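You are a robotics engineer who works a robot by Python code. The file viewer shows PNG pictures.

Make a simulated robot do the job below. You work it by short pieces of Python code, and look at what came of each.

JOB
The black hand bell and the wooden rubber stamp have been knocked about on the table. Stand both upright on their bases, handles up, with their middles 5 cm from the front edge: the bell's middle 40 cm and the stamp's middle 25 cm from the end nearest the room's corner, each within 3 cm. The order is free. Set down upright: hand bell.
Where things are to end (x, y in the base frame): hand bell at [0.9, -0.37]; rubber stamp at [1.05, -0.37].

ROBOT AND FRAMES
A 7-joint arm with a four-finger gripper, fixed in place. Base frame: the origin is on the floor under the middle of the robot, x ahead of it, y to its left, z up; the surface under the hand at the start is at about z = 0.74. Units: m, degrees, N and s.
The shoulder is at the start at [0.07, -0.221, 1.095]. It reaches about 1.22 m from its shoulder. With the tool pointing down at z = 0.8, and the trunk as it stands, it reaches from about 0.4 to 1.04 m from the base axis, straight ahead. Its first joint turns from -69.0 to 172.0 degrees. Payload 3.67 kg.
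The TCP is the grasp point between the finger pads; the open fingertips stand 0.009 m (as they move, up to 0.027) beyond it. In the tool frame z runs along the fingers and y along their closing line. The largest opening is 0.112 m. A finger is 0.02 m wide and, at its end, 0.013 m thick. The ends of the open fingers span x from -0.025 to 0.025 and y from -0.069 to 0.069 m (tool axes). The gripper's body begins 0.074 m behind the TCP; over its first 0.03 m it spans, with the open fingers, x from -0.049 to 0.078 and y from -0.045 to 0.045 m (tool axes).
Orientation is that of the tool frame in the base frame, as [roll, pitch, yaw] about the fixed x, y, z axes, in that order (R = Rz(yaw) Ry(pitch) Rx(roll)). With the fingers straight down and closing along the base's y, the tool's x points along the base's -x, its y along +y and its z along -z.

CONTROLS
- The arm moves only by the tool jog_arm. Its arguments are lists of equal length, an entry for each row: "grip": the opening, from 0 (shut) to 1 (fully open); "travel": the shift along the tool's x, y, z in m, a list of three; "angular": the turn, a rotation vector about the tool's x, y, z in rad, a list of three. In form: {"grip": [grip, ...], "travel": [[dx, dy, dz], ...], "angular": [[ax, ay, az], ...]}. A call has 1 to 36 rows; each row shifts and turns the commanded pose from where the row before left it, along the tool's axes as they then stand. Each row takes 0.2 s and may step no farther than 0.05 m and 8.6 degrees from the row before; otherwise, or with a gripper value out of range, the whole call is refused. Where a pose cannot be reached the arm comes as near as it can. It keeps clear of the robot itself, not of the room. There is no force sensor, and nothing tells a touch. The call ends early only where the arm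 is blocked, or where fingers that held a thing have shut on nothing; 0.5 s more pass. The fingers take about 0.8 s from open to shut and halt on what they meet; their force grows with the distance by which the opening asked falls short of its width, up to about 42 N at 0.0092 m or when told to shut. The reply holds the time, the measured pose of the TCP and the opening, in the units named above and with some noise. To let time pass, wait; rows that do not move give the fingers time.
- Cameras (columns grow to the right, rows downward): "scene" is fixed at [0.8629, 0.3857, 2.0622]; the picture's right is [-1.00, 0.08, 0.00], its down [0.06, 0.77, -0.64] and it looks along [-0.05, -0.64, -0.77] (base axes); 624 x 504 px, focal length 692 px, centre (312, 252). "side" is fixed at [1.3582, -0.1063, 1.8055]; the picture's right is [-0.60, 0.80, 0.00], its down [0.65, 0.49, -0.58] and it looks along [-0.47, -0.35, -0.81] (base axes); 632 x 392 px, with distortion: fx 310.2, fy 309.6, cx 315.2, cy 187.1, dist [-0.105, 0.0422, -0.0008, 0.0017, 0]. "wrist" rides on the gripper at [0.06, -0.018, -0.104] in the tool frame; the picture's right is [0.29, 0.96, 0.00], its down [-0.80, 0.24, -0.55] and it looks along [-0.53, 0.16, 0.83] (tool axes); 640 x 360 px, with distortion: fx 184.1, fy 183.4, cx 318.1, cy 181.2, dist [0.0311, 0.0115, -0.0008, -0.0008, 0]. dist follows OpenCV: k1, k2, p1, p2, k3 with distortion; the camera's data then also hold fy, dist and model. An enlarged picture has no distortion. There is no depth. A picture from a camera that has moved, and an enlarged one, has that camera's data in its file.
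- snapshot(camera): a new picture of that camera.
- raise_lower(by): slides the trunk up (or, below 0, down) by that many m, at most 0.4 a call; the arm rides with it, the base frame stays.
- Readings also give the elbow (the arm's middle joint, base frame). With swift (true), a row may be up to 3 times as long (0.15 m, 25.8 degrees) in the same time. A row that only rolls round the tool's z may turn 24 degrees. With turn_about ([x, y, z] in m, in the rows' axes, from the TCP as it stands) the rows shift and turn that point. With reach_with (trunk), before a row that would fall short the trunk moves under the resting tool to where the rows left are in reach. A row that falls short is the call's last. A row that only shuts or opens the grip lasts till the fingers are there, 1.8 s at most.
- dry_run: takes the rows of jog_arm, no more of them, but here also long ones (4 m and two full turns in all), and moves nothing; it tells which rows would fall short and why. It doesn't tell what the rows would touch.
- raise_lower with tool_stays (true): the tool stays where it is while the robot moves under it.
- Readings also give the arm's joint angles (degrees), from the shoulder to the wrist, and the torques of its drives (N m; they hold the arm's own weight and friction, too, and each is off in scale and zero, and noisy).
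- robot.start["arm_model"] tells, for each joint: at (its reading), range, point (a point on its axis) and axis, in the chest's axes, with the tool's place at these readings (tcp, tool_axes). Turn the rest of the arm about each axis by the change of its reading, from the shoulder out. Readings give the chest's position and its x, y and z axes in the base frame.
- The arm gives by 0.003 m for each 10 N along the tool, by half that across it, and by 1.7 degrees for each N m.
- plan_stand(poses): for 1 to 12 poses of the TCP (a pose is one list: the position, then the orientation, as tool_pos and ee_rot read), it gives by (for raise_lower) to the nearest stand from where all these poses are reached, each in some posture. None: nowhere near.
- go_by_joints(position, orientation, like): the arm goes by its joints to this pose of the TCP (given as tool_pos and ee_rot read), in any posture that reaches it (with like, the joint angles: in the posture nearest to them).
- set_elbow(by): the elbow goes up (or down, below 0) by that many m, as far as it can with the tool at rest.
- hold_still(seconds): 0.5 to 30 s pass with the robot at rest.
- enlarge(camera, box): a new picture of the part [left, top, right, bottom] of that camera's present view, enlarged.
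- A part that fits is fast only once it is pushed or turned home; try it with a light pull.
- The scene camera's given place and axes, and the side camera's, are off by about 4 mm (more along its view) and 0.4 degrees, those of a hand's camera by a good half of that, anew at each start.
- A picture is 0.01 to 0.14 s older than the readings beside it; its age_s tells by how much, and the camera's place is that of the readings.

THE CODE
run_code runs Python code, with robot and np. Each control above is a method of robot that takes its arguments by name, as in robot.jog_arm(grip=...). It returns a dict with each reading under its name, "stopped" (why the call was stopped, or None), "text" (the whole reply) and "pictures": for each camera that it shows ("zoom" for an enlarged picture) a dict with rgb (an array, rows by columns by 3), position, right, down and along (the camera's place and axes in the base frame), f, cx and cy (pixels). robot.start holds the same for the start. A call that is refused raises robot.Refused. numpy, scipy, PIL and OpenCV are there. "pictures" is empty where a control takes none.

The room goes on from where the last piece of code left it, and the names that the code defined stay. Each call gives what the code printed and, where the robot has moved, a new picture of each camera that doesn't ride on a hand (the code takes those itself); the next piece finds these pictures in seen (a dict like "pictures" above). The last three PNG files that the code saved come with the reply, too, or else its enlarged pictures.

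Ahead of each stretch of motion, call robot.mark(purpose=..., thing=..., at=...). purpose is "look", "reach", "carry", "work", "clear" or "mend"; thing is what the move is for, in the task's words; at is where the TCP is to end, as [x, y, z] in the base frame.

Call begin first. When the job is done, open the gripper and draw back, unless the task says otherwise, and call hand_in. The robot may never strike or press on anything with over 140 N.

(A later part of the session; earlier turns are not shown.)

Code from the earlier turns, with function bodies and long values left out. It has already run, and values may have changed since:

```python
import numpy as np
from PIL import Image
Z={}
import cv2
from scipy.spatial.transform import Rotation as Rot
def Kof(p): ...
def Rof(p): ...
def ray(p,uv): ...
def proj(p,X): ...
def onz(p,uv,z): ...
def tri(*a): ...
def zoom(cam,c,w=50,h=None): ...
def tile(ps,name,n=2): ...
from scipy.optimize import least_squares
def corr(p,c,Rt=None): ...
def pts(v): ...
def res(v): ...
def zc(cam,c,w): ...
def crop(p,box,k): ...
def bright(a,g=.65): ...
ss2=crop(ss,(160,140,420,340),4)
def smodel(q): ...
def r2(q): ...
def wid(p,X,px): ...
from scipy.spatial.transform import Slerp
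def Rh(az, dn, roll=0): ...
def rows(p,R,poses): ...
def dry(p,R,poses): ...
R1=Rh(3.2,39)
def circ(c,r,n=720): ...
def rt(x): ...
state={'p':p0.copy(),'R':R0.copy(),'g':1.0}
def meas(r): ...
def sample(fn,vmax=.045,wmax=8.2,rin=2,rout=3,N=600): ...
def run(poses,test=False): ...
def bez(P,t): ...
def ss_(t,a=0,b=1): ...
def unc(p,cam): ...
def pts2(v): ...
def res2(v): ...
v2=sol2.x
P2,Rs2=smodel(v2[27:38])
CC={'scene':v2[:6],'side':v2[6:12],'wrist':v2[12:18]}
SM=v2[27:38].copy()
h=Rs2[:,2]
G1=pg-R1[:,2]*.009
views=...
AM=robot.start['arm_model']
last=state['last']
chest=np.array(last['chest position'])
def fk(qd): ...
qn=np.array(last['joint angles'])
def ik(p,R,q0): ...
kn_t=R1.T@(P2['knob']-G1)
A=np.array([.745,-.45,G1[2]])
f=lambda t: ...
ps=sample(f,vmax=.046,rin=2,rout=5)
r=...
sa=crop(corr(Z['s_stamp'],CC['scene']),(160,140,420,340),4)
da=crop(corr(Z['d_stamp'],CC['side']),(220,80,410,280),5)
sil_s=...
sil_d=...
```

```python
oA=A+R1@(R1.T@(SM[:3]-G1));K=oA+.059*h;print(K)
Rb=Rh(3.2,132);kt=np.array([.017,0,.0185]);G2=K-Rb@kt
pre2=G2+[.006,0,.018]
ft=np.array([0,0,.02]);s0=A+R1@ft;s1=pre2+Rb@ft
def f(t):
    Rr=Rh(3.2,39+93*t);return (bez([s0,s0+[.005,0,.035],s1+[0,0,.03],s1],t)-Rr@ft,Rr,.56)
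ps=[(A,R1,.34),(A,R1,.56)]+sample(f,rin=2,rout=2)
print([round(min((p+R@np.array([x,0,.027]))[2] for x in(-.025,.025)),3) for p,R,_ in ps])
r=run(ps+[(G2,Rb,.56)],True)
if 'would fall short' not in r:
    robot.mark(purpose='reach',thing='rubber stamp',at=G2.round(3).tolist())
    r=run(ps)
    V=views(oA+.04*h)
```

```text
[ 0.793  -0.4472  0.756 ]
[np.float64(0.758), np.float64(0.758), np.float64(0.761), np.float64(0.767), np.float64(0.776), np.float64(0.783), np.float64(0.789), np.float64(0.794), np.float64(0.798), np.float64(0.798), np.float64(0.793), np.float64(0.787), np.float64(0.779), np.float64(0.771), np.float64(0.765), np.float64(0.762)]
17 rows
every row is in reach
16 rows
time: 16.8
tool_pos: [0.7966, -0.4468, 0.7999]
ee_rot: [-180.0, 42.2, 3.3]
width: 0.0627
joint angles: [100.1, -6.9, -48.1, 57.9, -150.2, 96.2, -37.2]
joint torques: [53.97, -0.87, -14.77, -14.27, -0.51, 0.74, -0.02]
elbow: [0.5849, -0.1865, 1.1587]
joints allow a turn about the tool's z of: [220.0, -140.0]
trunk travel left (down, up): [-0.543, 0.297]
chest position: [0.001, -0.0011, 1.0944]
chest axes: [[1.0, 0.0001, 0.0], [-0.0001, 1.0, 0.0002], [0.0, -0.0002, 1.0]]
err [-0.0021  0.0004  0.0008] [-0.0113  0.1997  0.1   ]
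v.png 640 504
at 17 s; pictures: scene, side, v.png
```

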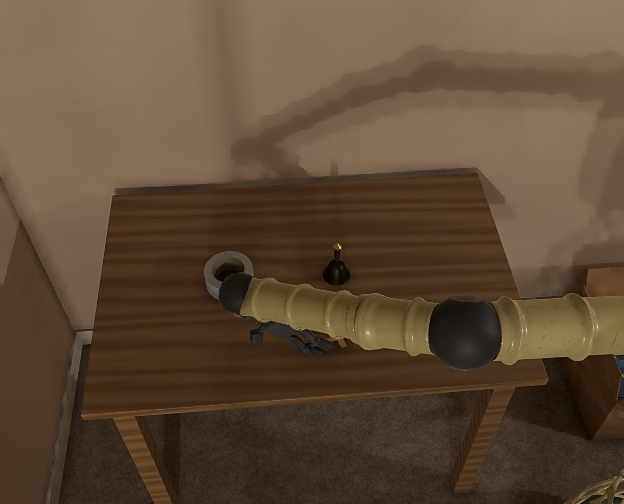

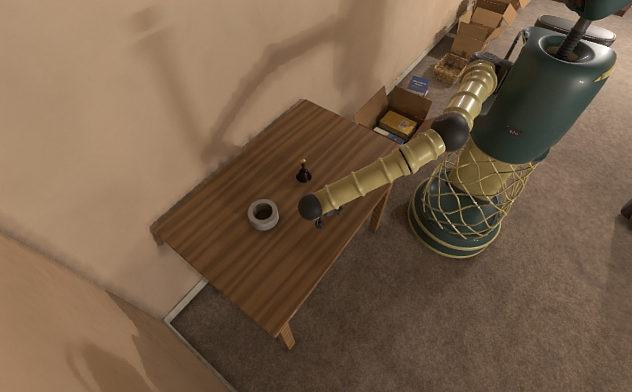

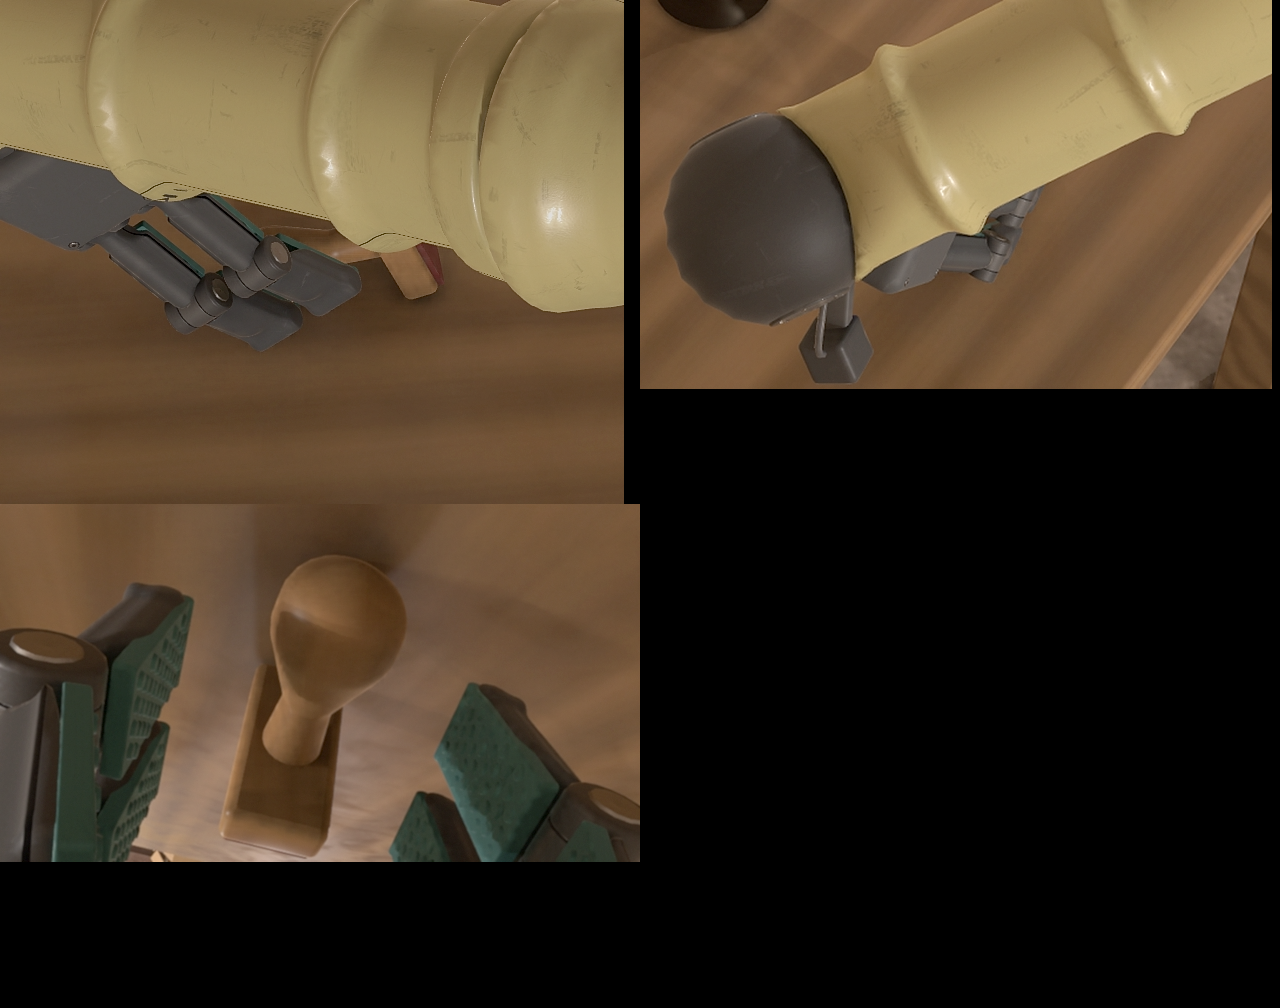

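```python
prof=[(.017,.0088),(.035,.0072),(.056,.0155),(.061,.0158),(.069,.014),(.0777,.0003)]
def overlay(p,o,Rm,k=2):
    p=crop(p,(0,0,p['rgb'].shape[1],p['rgb'].shape[0]),k);im=bright(p['rgb'],.7).copy()
    def pl(X,c):cv2.polylines(im,[np.round(proj(p,o+np.array(X)@Rm.T)).astype(np.int32)],True,c,1)
    t=np.linspace(0,2*np.pi,50)
    for hh,rr in prof:pl(np.c_[rr*np.cos(t),rr*np.sin(t),hh+0*t],(0,255,0))
    for z,l,w in[(0,.0287,.0125),(.003,.0305,.0143),(.017,.0305,.0143)]:pl([[l,w,z],[l,-w,z],[-l,-w,z],[-l,w,z]],(0,255,255))
    return im
Image.fromarray(overlay(V[2],oA,Rs2)).save('a.png');Image.fromarray(overlay(V[0],oA,Rs2)).save('b.png');Image.fromarray(overlay(sa,SM[:3],Rs2,1)).save('c.png')
chest=np.array(r['chest position']);print(fk(r['joint angles'])[0],state['p'])
```

```text
[ 0.7974 -0.4472  0.7988] [ 0.7987 -0.4472  0.7991]
at 17 s; pictures: a.png, b.png, c.png
```

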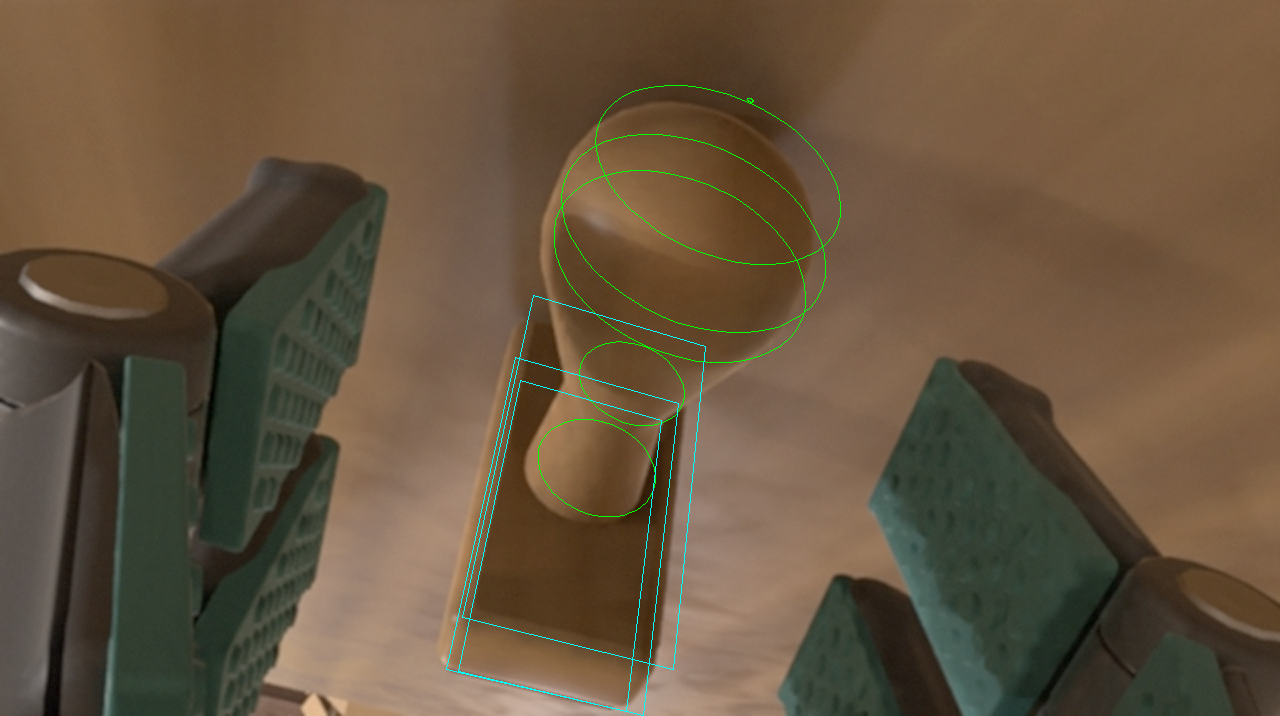

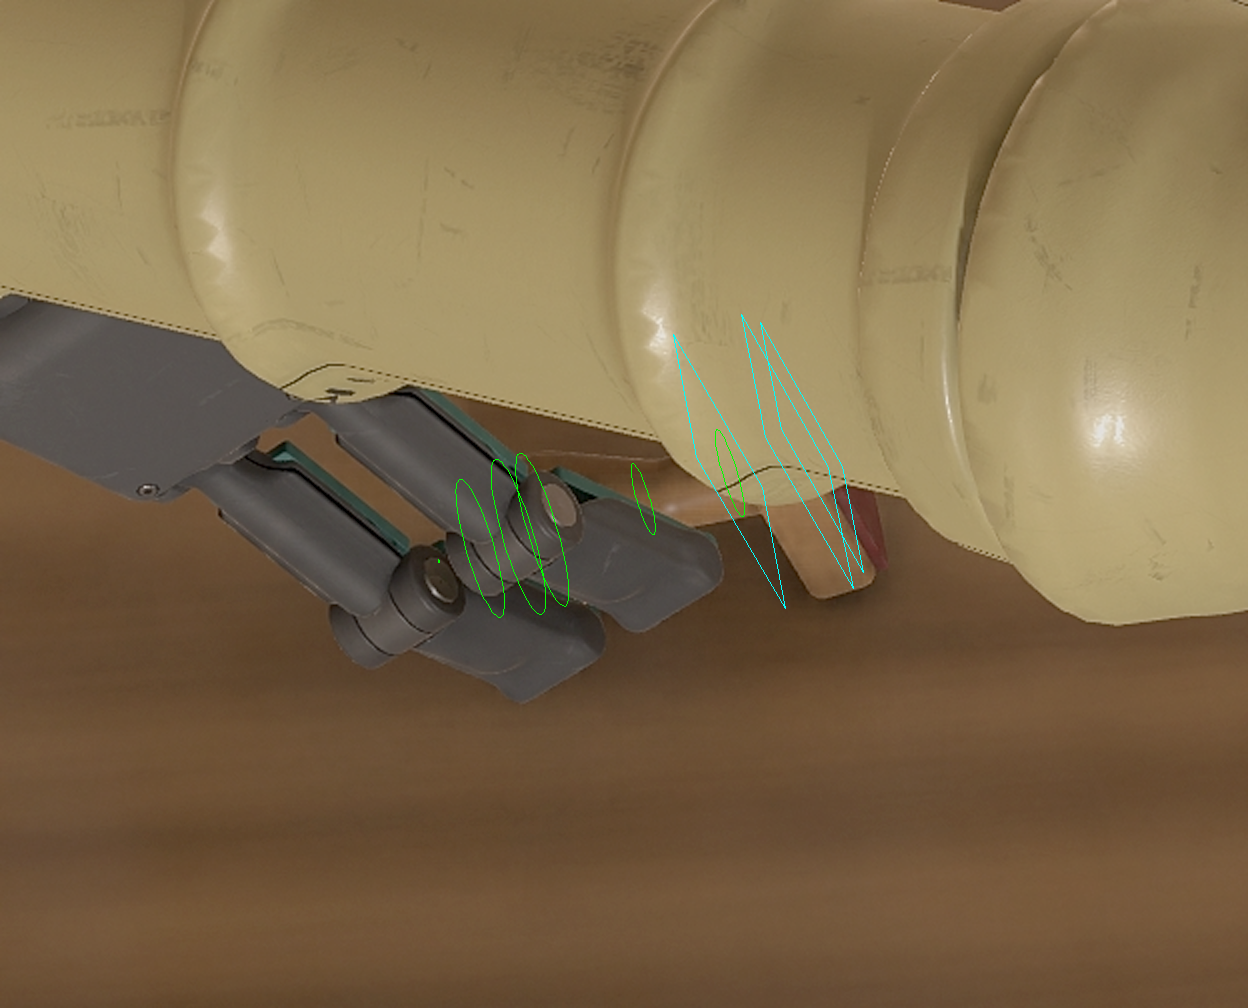

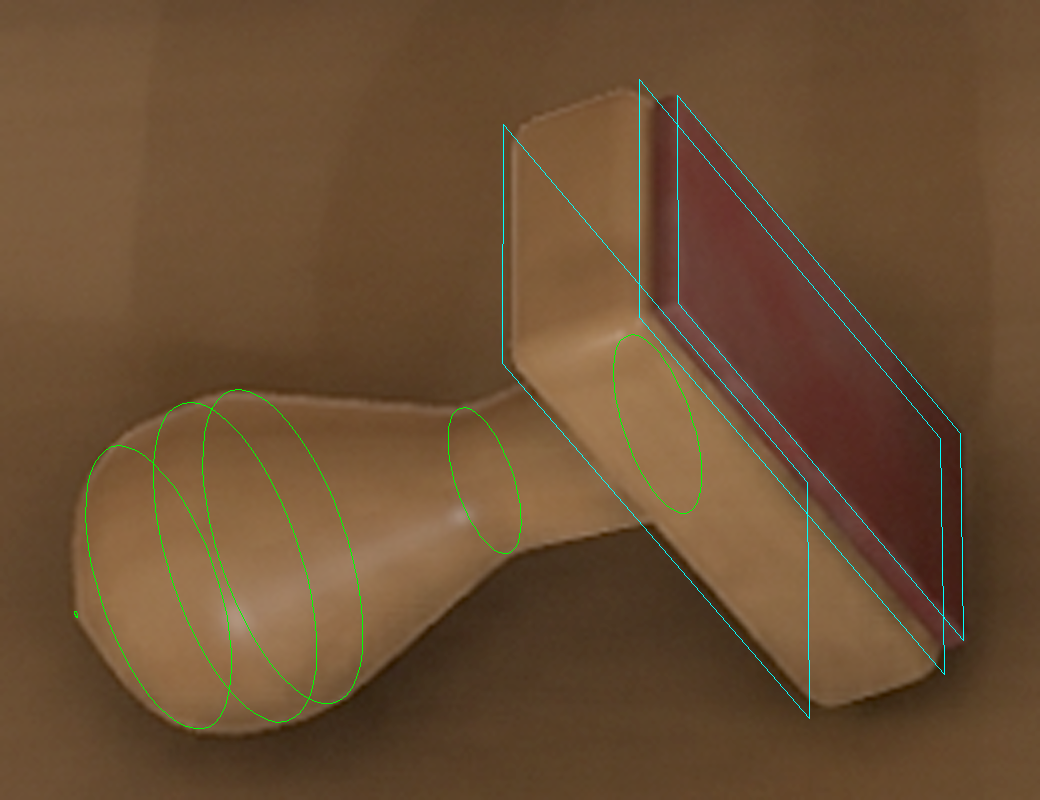

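```python
wv=crop(V[2],(0,0,640,358),2);sv=crop(V[0],(0,0,624,504),2)
prof=[(.016,.0088),(.035,.0072),(.056,.0156),(.061,.0159),(.069,.014),(.0777,.0003)]
tt=np.linspace(0,2*np.pi,80)
KN=np.vstack([np.c_[rr*np.cos(tt),rr*np.sin(tt),hh+0*tt] for hh,rr in prof[1:]])
def hull_res(p,X,edge):
    from scipy.spatial import ConvexHull
    H=ConvexHull(proj(p,X));return list((np.array(edge)@H.equations[:,:2].T+H.equations[:,2]).max(1))
edge=[(668,102),(600,121),(560,178),(541,250),(552,320),(740,123),(792,176),(812,240),(795,310),(752,360),(700,393)]
def rr_(x):
    Rm=Rot.from_rotvec([0,0,x[3]]).as_matrix()@Rs2;o=oA+x[:3]
    r=[a/3 for a in hull_res(wv,o+KN@Rm.T,edge)]
    r+=list((proj(wv,o+Rm@[0,0,.016])[0]-(585,472))/4)
    r+=list((proj(sv,o+Rm@[.0287,.0125,0])[0]-(887,569))/6)
    r+=[x[2]/.001];return r
ft_=least_squares(rr_,np.zeros(4),x_scale=.01,diff_step=None);print(ft_.x,ft_.fun.round(1))
o3=oA+ft_.x[:3];Rs3=Rot.from_rotvec([0,0,ft_.x[3]]).as_matrix()@Rs2;K3=o3+Rs3@[0,0,.0595];print(K3,K)
```

```text
[-0.0052  0.0004 -0.001   0.0053] [ 0.8 -0.5 -0.4 -0.6  0.3  0.9 -2.  -0.2  0.4 -0.  -0.5 -0.1  0.8  0.4
  0.9 -1. ]
[ 0.7883 -0.4465  0.7548] [ 0.793  -0.4472  0.756 ]
at 17 s; pictures: none, as the robot has not moved
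```

```python
state['p']=np.array([.7971,-.4469,.7995])
K3=np.array([.7885,-.4465,.7556]);G2=K3-Rb@kt;a0=state['p'].copy()
ps=sample(lambda t:(a0+(G2-a0)*t,Rb,.56-.14*t),vmax=.012,rin=1,rout=1)+[(G2,Rb,.31),(G2,Rb,.08),(G2,Rb,.08)]
robot.mark(purpose='reach',thing='rubber stamp',at=G2.round(3).tolist())
r=run(ps);V=views(o3+.045*h,ws=(110,80,240))
Image.fromarray(overlay(V[2],o3,Rs3)).save('a.png')
```

```text
6 rows
time: 18.7
tool_pos: [0.7898, -0.4479, 0.78]
ee_rot: [-180.0, 42.1, 3.2]
width: 0.0312
joint angles: [99.2, -7.1, -47.9, 58.9, -149.6, 94.6, -37.3]
joint torques: [53.61, -0.35, -13.88, -12.96, -0.44, 0.63, -0.03]
elbow: [0.5861, -0.184, 1.1524]
joints allow a turn about the tool's z of: [220.0, -140.0]
trunk travel left (down, up): [-0.543, 0.297]
chest position: [0.0011, -0.0012, 1.0944]
chest axes: [[1.0, 0.0, -0.0002], [0.0, 1.0, 0.0003], [0.0002, -0.0003, 1.0]]
err [ 0.0016 -0.0014 -0.0007] [-0.0056  0.0998 -0.    ]
v.png 640 504
at 19 s; pictures: scene, side, v.png, a.png
```

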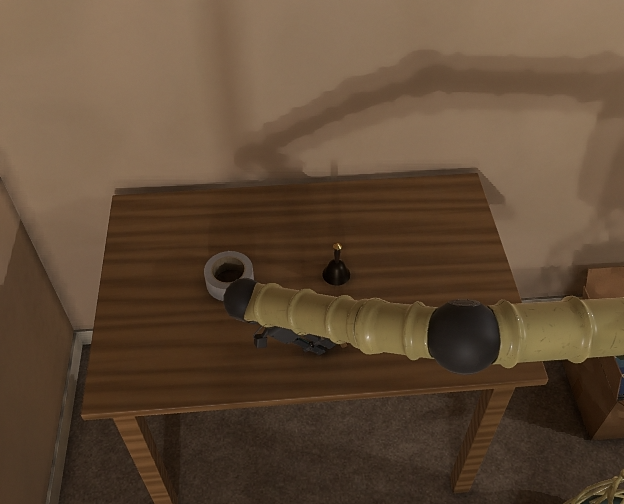

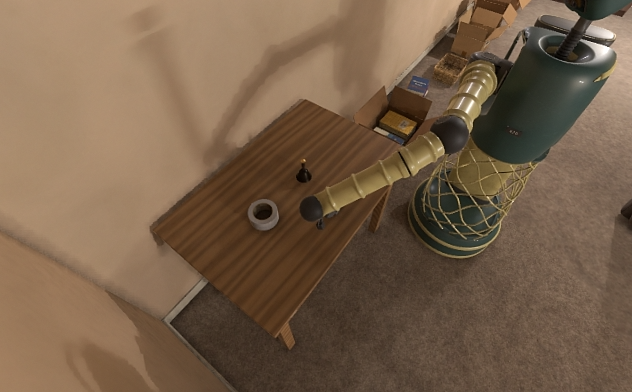

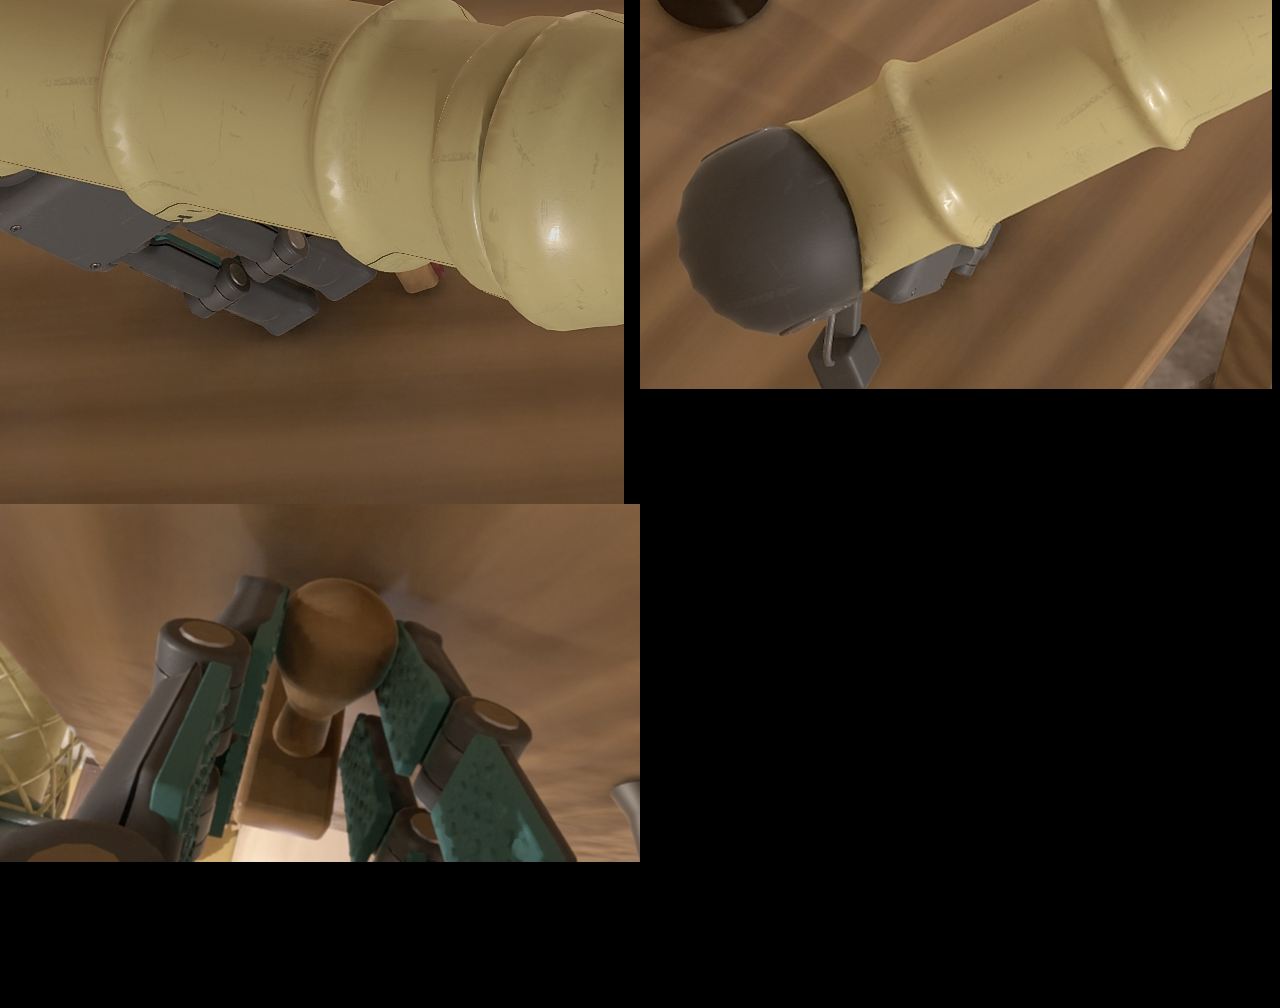

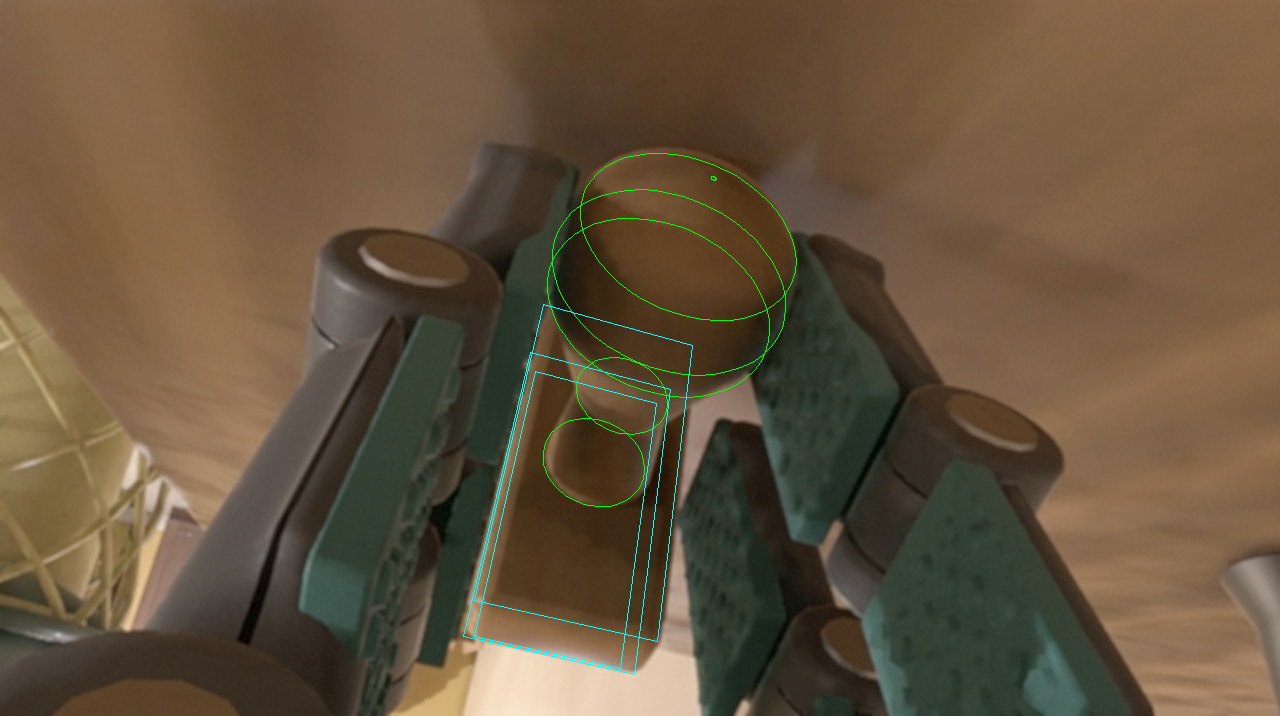

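```python
Vg=V;o_t=Rb.T@(o3+[0,0,.0008]-G2);Rs_t=Rb.T@Rs2
Rf=Rh(2,24);print(Rf@Rs_t)
TS=np.array([1.05,-.37,.7402]);G3=TS-Rf@o_t;print(G3)
Kf=G3+Rf@kt+[0,0,.015]
def f(t):
    s=ss_(t,.04,.96)*.5+.5*np.clip((t-.04)/.92,0,1);Rr=Rh(3.2-1.2*s,132-108*s)
    return (bez([K3,K3+[0,0,.12],Kf+[-.04,-.01,.075],Kf],t)-Rr@kt,Rr,.08)
ps=sample(f,rin=1,rout=2)
BX=np.array([[a,b,c] for a in(-.031,.031) for b in(-.015,.015) for c in(0,.017)])
print([round(float((p+(R@(o_t+BX@Rs_t.T).T).T)[:,2].min()),3) for p,R,_ in ps])
r=run(ps+[(G3,Rf,.08)],True)
if 'would fall short' not in r:
    robot.mark(purpose='carry',thing='rubber stamp',at=G3.round(3).tolist())
    r=run(ps);pm,Rm=meas(r);V=views(pm+Rm@o_t+[0,0,.04],ws=(104,80,240))
    for n,x in zip('abc',V):Image.fromarray(overlay(x,pm+Rm@o_t,Rm@Rs_t)).save(n+'.png')
```

```text
[[ 0.9994 -0.0357 -0.0001]
 [ 0.0357  0.9994  0.0025]
 [ 0.     -0.0025  1.    ]]
[ 1.0262 -0.3704  0.7919]
[0.759, 0.78, 0.791, 0.796, 0.798, 0.799, 0.799, 0.798, 0.796, 0.794, 0.792, 0.789, 0.784, 0.775, 0.766, 0.755]
17 rows
every row is in reach
16 rows
time: 22.5
tool_pos: [1.0265, -0.3704, 0.8064]
ee_rot: [179.6, -65.8, 2.5]
width: 0.0312
joint angles: [110.7, -7.3, -27.5, 83.5, -23.7, 43.2, -138.3]
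joint torques: [51.83, -0.97, -11.39, -17.15, 1.31, 0.97, -0.27]
elbow: [0.5659, -0.1714, 1.2475]
joints allow a turn about the tool's z of: [360.0, -60.0]
trunk travel left (down, up): [-0.543, 0.297]
chest position: [0.0012, -0.0012, 1.0939]
chest axes: [[1.0, 0.0, -0.0003], [0.0, 1.0, 0.0002], [0.0003, -0.0002, 1.0]]
err [ 0.0003  0.     -0.0005] [-0.1711  0.1934  0.1349]
v.png 640 504
at 22 s; pictures: scene, side, a.png, b.png, c.png
```

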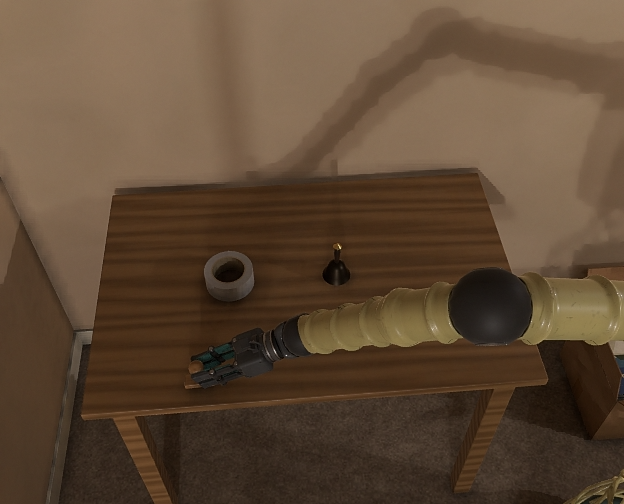

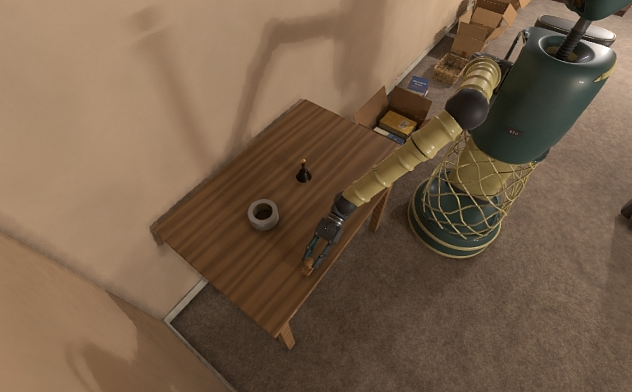

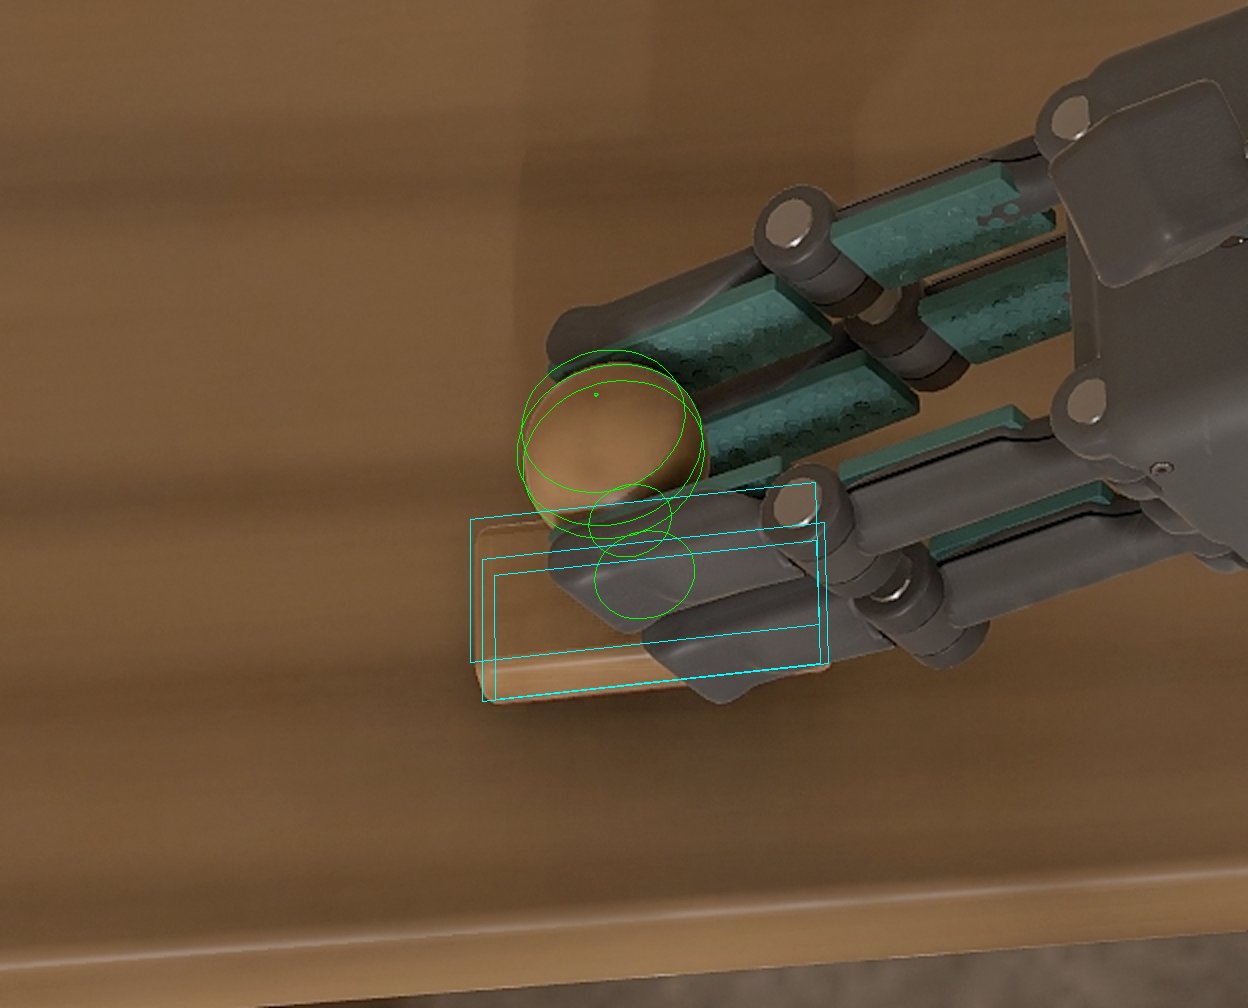

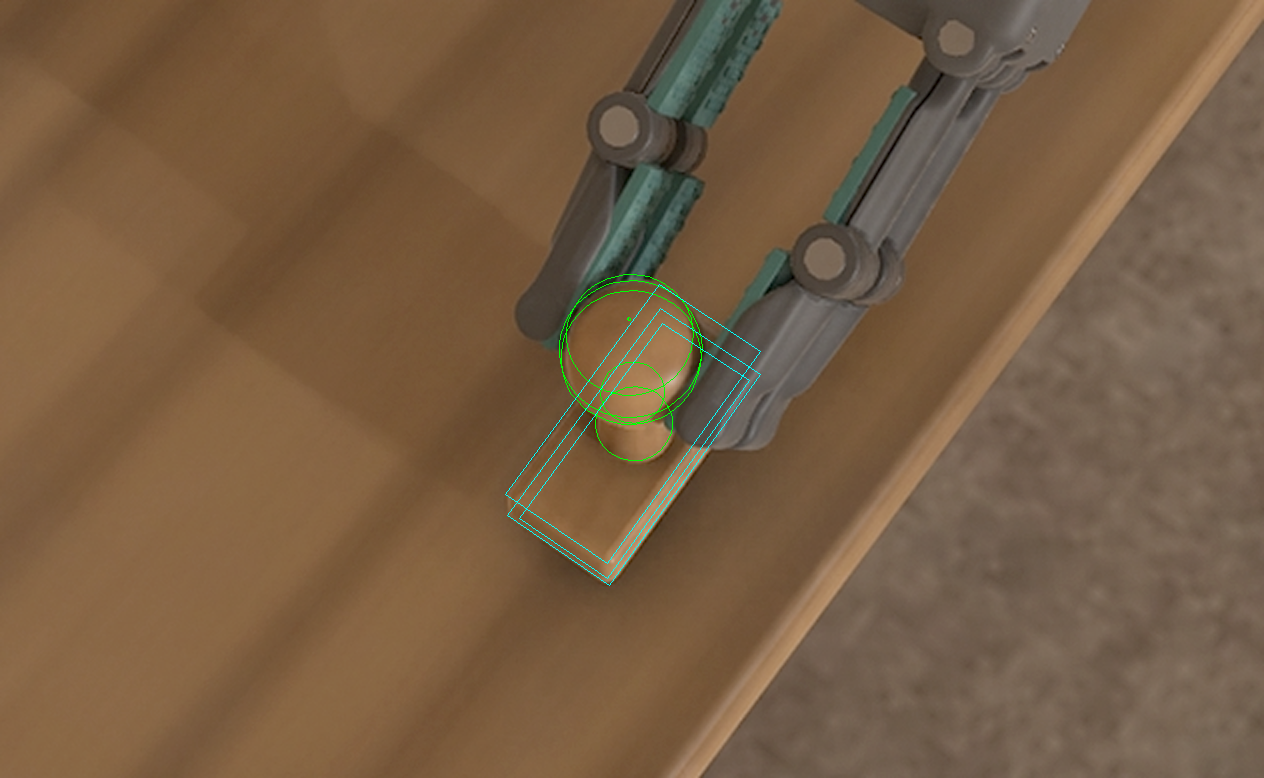

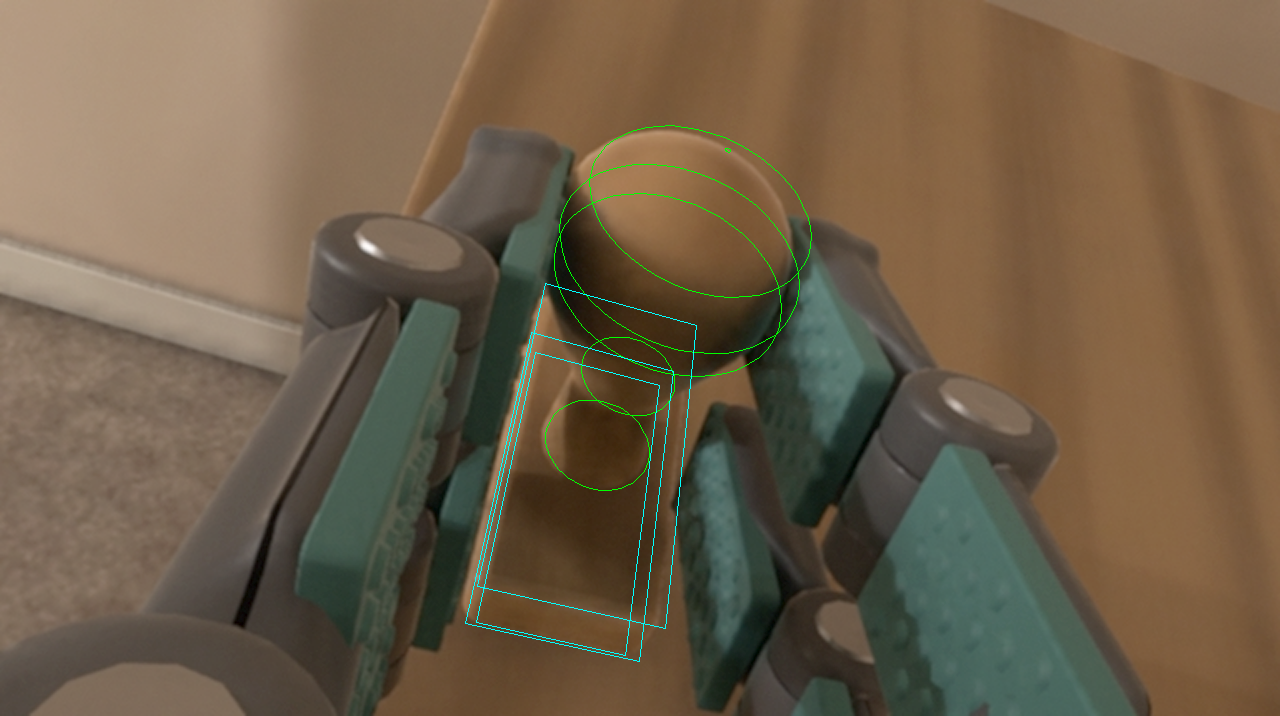

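```python
a0=state['p'].copy();G3b=a0+[0,0,-.0142]
ps=[(a0+(G3b-a0)*t,Rf,.08) for t in(.45,.8,1)]
robot.mark(purpose='carry',thing='rubber stamp',at=G3b.round(3).tolist())
r=run(ps);pm,Rm=meas(r);V=views(pm+Rm@o_t+[0,0,.04],ws=(104,80,240))
Image.fromarray(overlay(V[0],TS,Rf@Rs_t)).save('a.png')
```

```text
3 rows
time: 23.3
tool_pos: [1.0257, -0.37, 0.7925]
ee_rot: [179.8, -65.9, 2.5]
width: 0.0312
joint angles: [109.4, -7.3, -27.7, 82.9, -22.8, 43.9, -138.7]
joint torques: [47.41, -0.58, -9.81, -14.04, 0.61, 0.47, -0.2]
elbow: [0.5696, -0.1738, 1.2377]
joints allow a turn about the tool's z of: [360.0, -60.0]
trunk travel left (down, up): [-0.543, 0.297]
chest position: [0.0008, -0.0011, 1.094]
chest axes: [[1.0, 0.0, 0.0001], [0.0, 1.0, 0.0002], [-0.0001, -0.0002, 1.0]]
err [-0.0005  0.0004 -0.0002] [-0.0854  0.0967  0.3174]
v.png 640 504
at 23 s; pictures: scene, side, v.png, a.png
```

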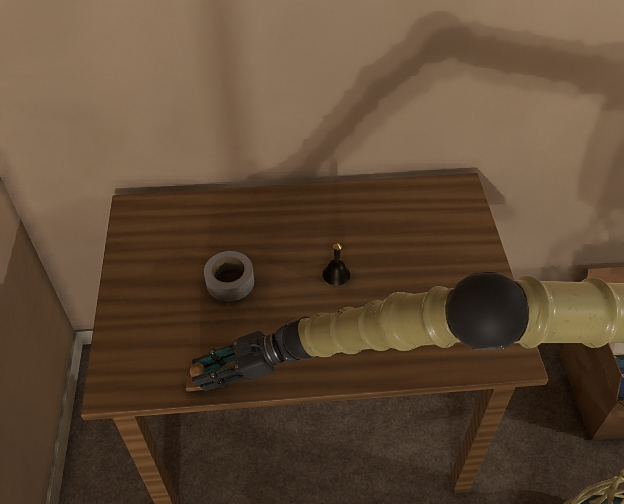

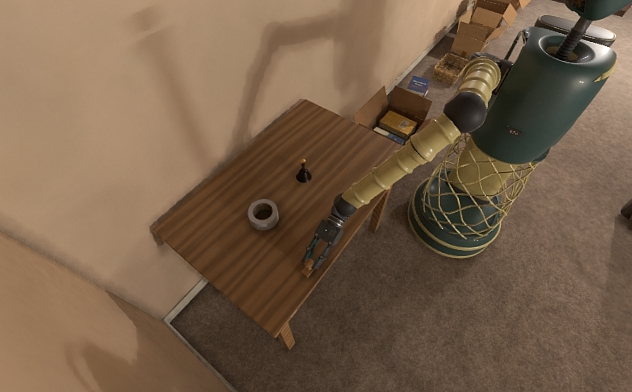

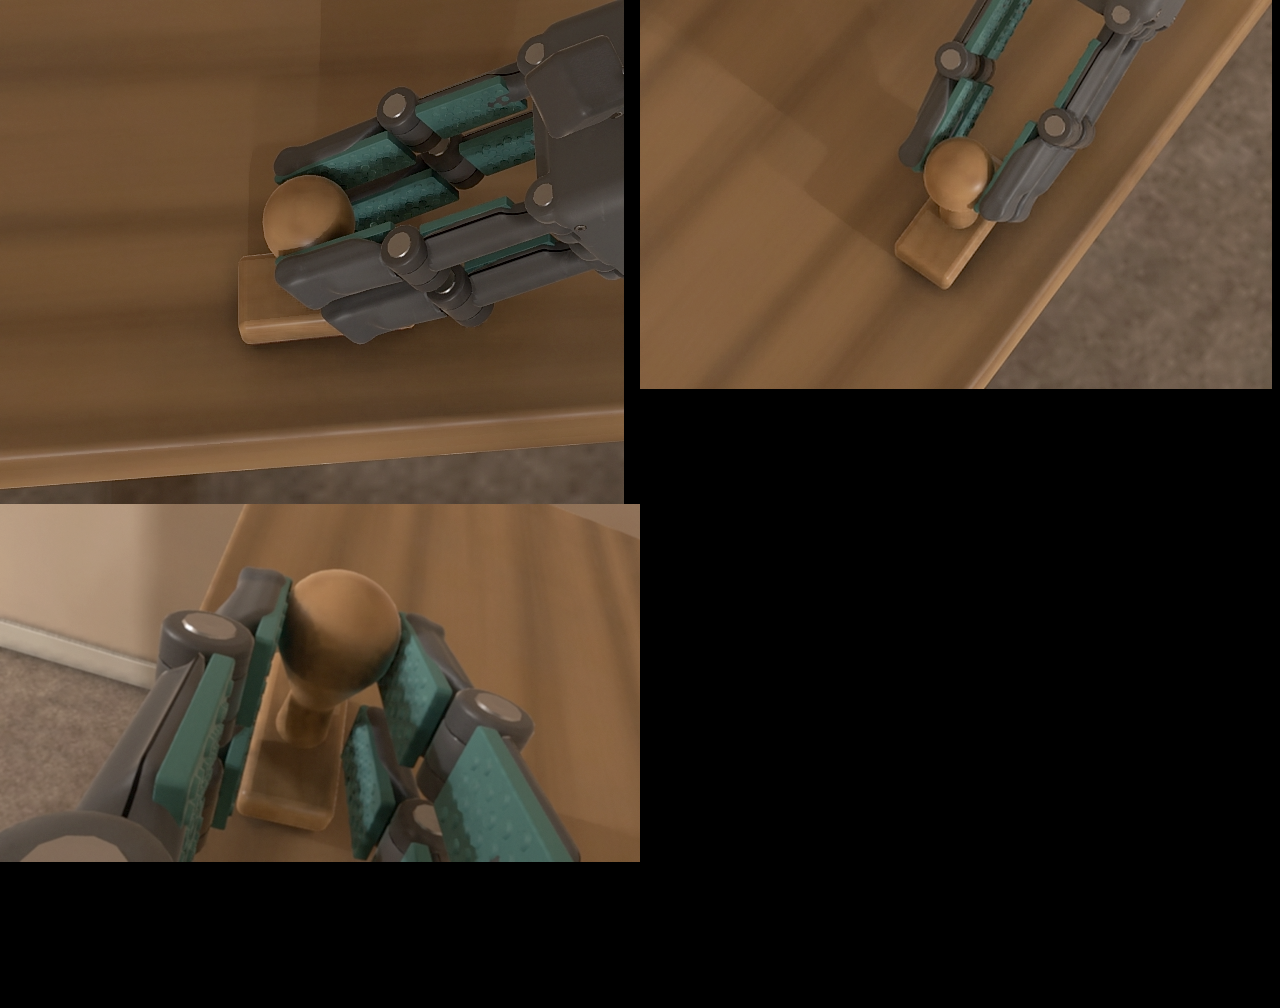

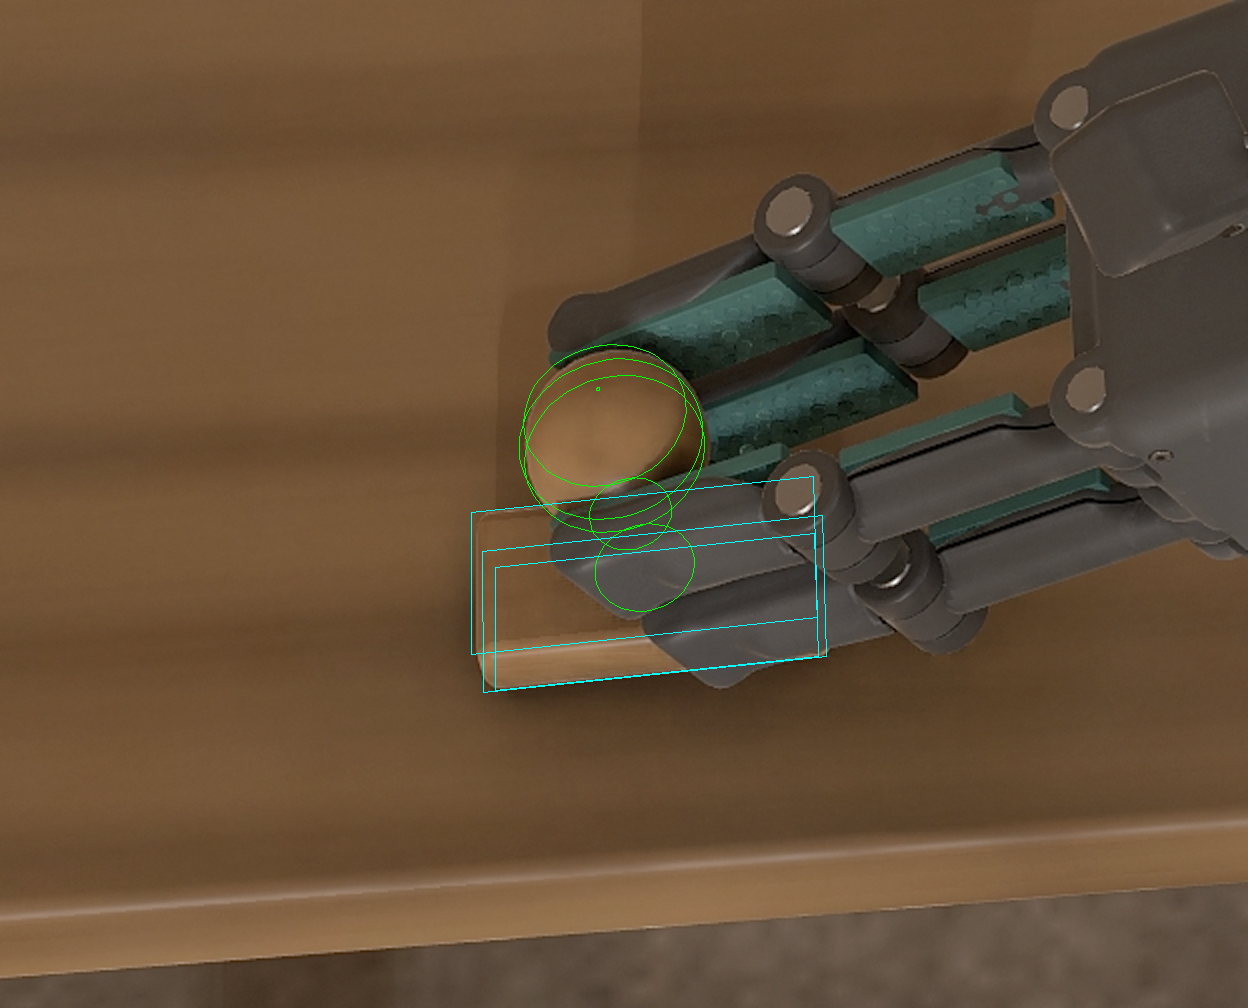

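```python
B=np.array([v2[23],v2[24],v2[22]]);Rd=Rh(0,90)
GB=B+[0,0,.105];preB=GB+[0,0,.052]
c1=G3b-Rf[:,2]*.045+[0,0,.02]
pa=[(G3b,Rf,.34),(G3b,Rf,.54)]+[(G3b+(c1-G3b)*t,Rf,.54) for t in(.25,.65,1)]
pb=sample(lambda t:(bez([c1,c1+[-.07,-.02,.10],preB+[.03,.03,.06],preB],t),Rh(2-2*t,24+66*ss_(t,0,.95)),.54-.06*t),vmax=.047,rin=1,rout=3)
r=run(pa+pb+[(GB,Rd,.4),(np.array([.9,-.37,.89]),Rd,.1),(np.array([.9,-.37,GB[2]]),Rd,.1)],True)
if 'would fall short' not in r:
    robot.mark(purpose='clear',thing='rubber stamp',at=c1.round(3).tolist());r=run(pa)
    if r['stopped'] is None:
        robot.mark(purpose='reach',thing='hand bell',at=GB.round(3).tolist());r=run(pb)
    V=views(B+[0,0,.09],ws=(130,100,220))
    def bover(p,B,k=2):
        p=crop(p,(0,0,p['rgb'].shape[1],p['rgb'].shape[0]),k);im=bright(p['rgb'],.6).copy()
        for hh,rr in[(.001,.0338),(.1068,.01025),(.1151,.0017)]:cv2.polylines(im,[np.round(proj(p,circ(B+[0,0,hh],rr,50))).astype(np.int32)],True,(0,255,0),1)
        return im
    Image.fromarray(bover(V[2],B)).save('a.png')
```

```text
20 rows
every row is in reach
5 rows
time: 25.6
tool_pos: [0.9858, -0.3712, 0.8318]
ee_rot: [179.9, -65.9, 2.1]
width: 0.0612
joint angles: [115.0, -8.6, -27.8, 91.7, -23.7, 47.3, -139.1]
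joint torques: [49.14, 0.35, -10.83, -15.59, 1.14, 0.88, -0.01]
elbow: [0.5515, -0.1585, 1.2834]
joints allow a turn about the tool's z of: [360.0, -50.0]
trunk travel left (down, up): [-0.543, 0.297]
chest position: [0.0013, -0.0013, 1.0943]
chest axes: [[1.0, 0.0, -0.0003], [0.0, 1.0, 0.0004], [0.0003, -0.0004, 1.0]]
err [0.0007 0.0007 0.0008] [-0.0443  0.0985  0.0087]
12 rows
time: 28.4
tool_pos: [0.7299, -0.6455, 0.8978]
ee_rot: [180.0, 0.1, 0.1]
width: 0.055
joint angles: [119.4, 1.0, -53.7, 85.6, -127.3, 61.2, -66.8]
joint torques: [44.2, -7.38, -16.29, -16.51, 0.24, 0.13, -0.04]
elbow: [0.5323, -0.2616, 1.3318]
joints allow a turn about the tool's z of: [250.0, -120.0]
trunk travel left (down, up): [-0.543, 0.297]
chest position: [0.0013, -0.001, 1.0959]
chest axes: [[1.0, 0.0001, -0.0004], [-0.0001, 1.0, 0.0005], [0.0004, -0.0005, 1.0]]
err [ 0.0025 -0.0002  0.0006] [-0.0001  0.1     0.1   ]
v.png 640 504
at 28 s; pictures: scene, side, v.png, a.png
```

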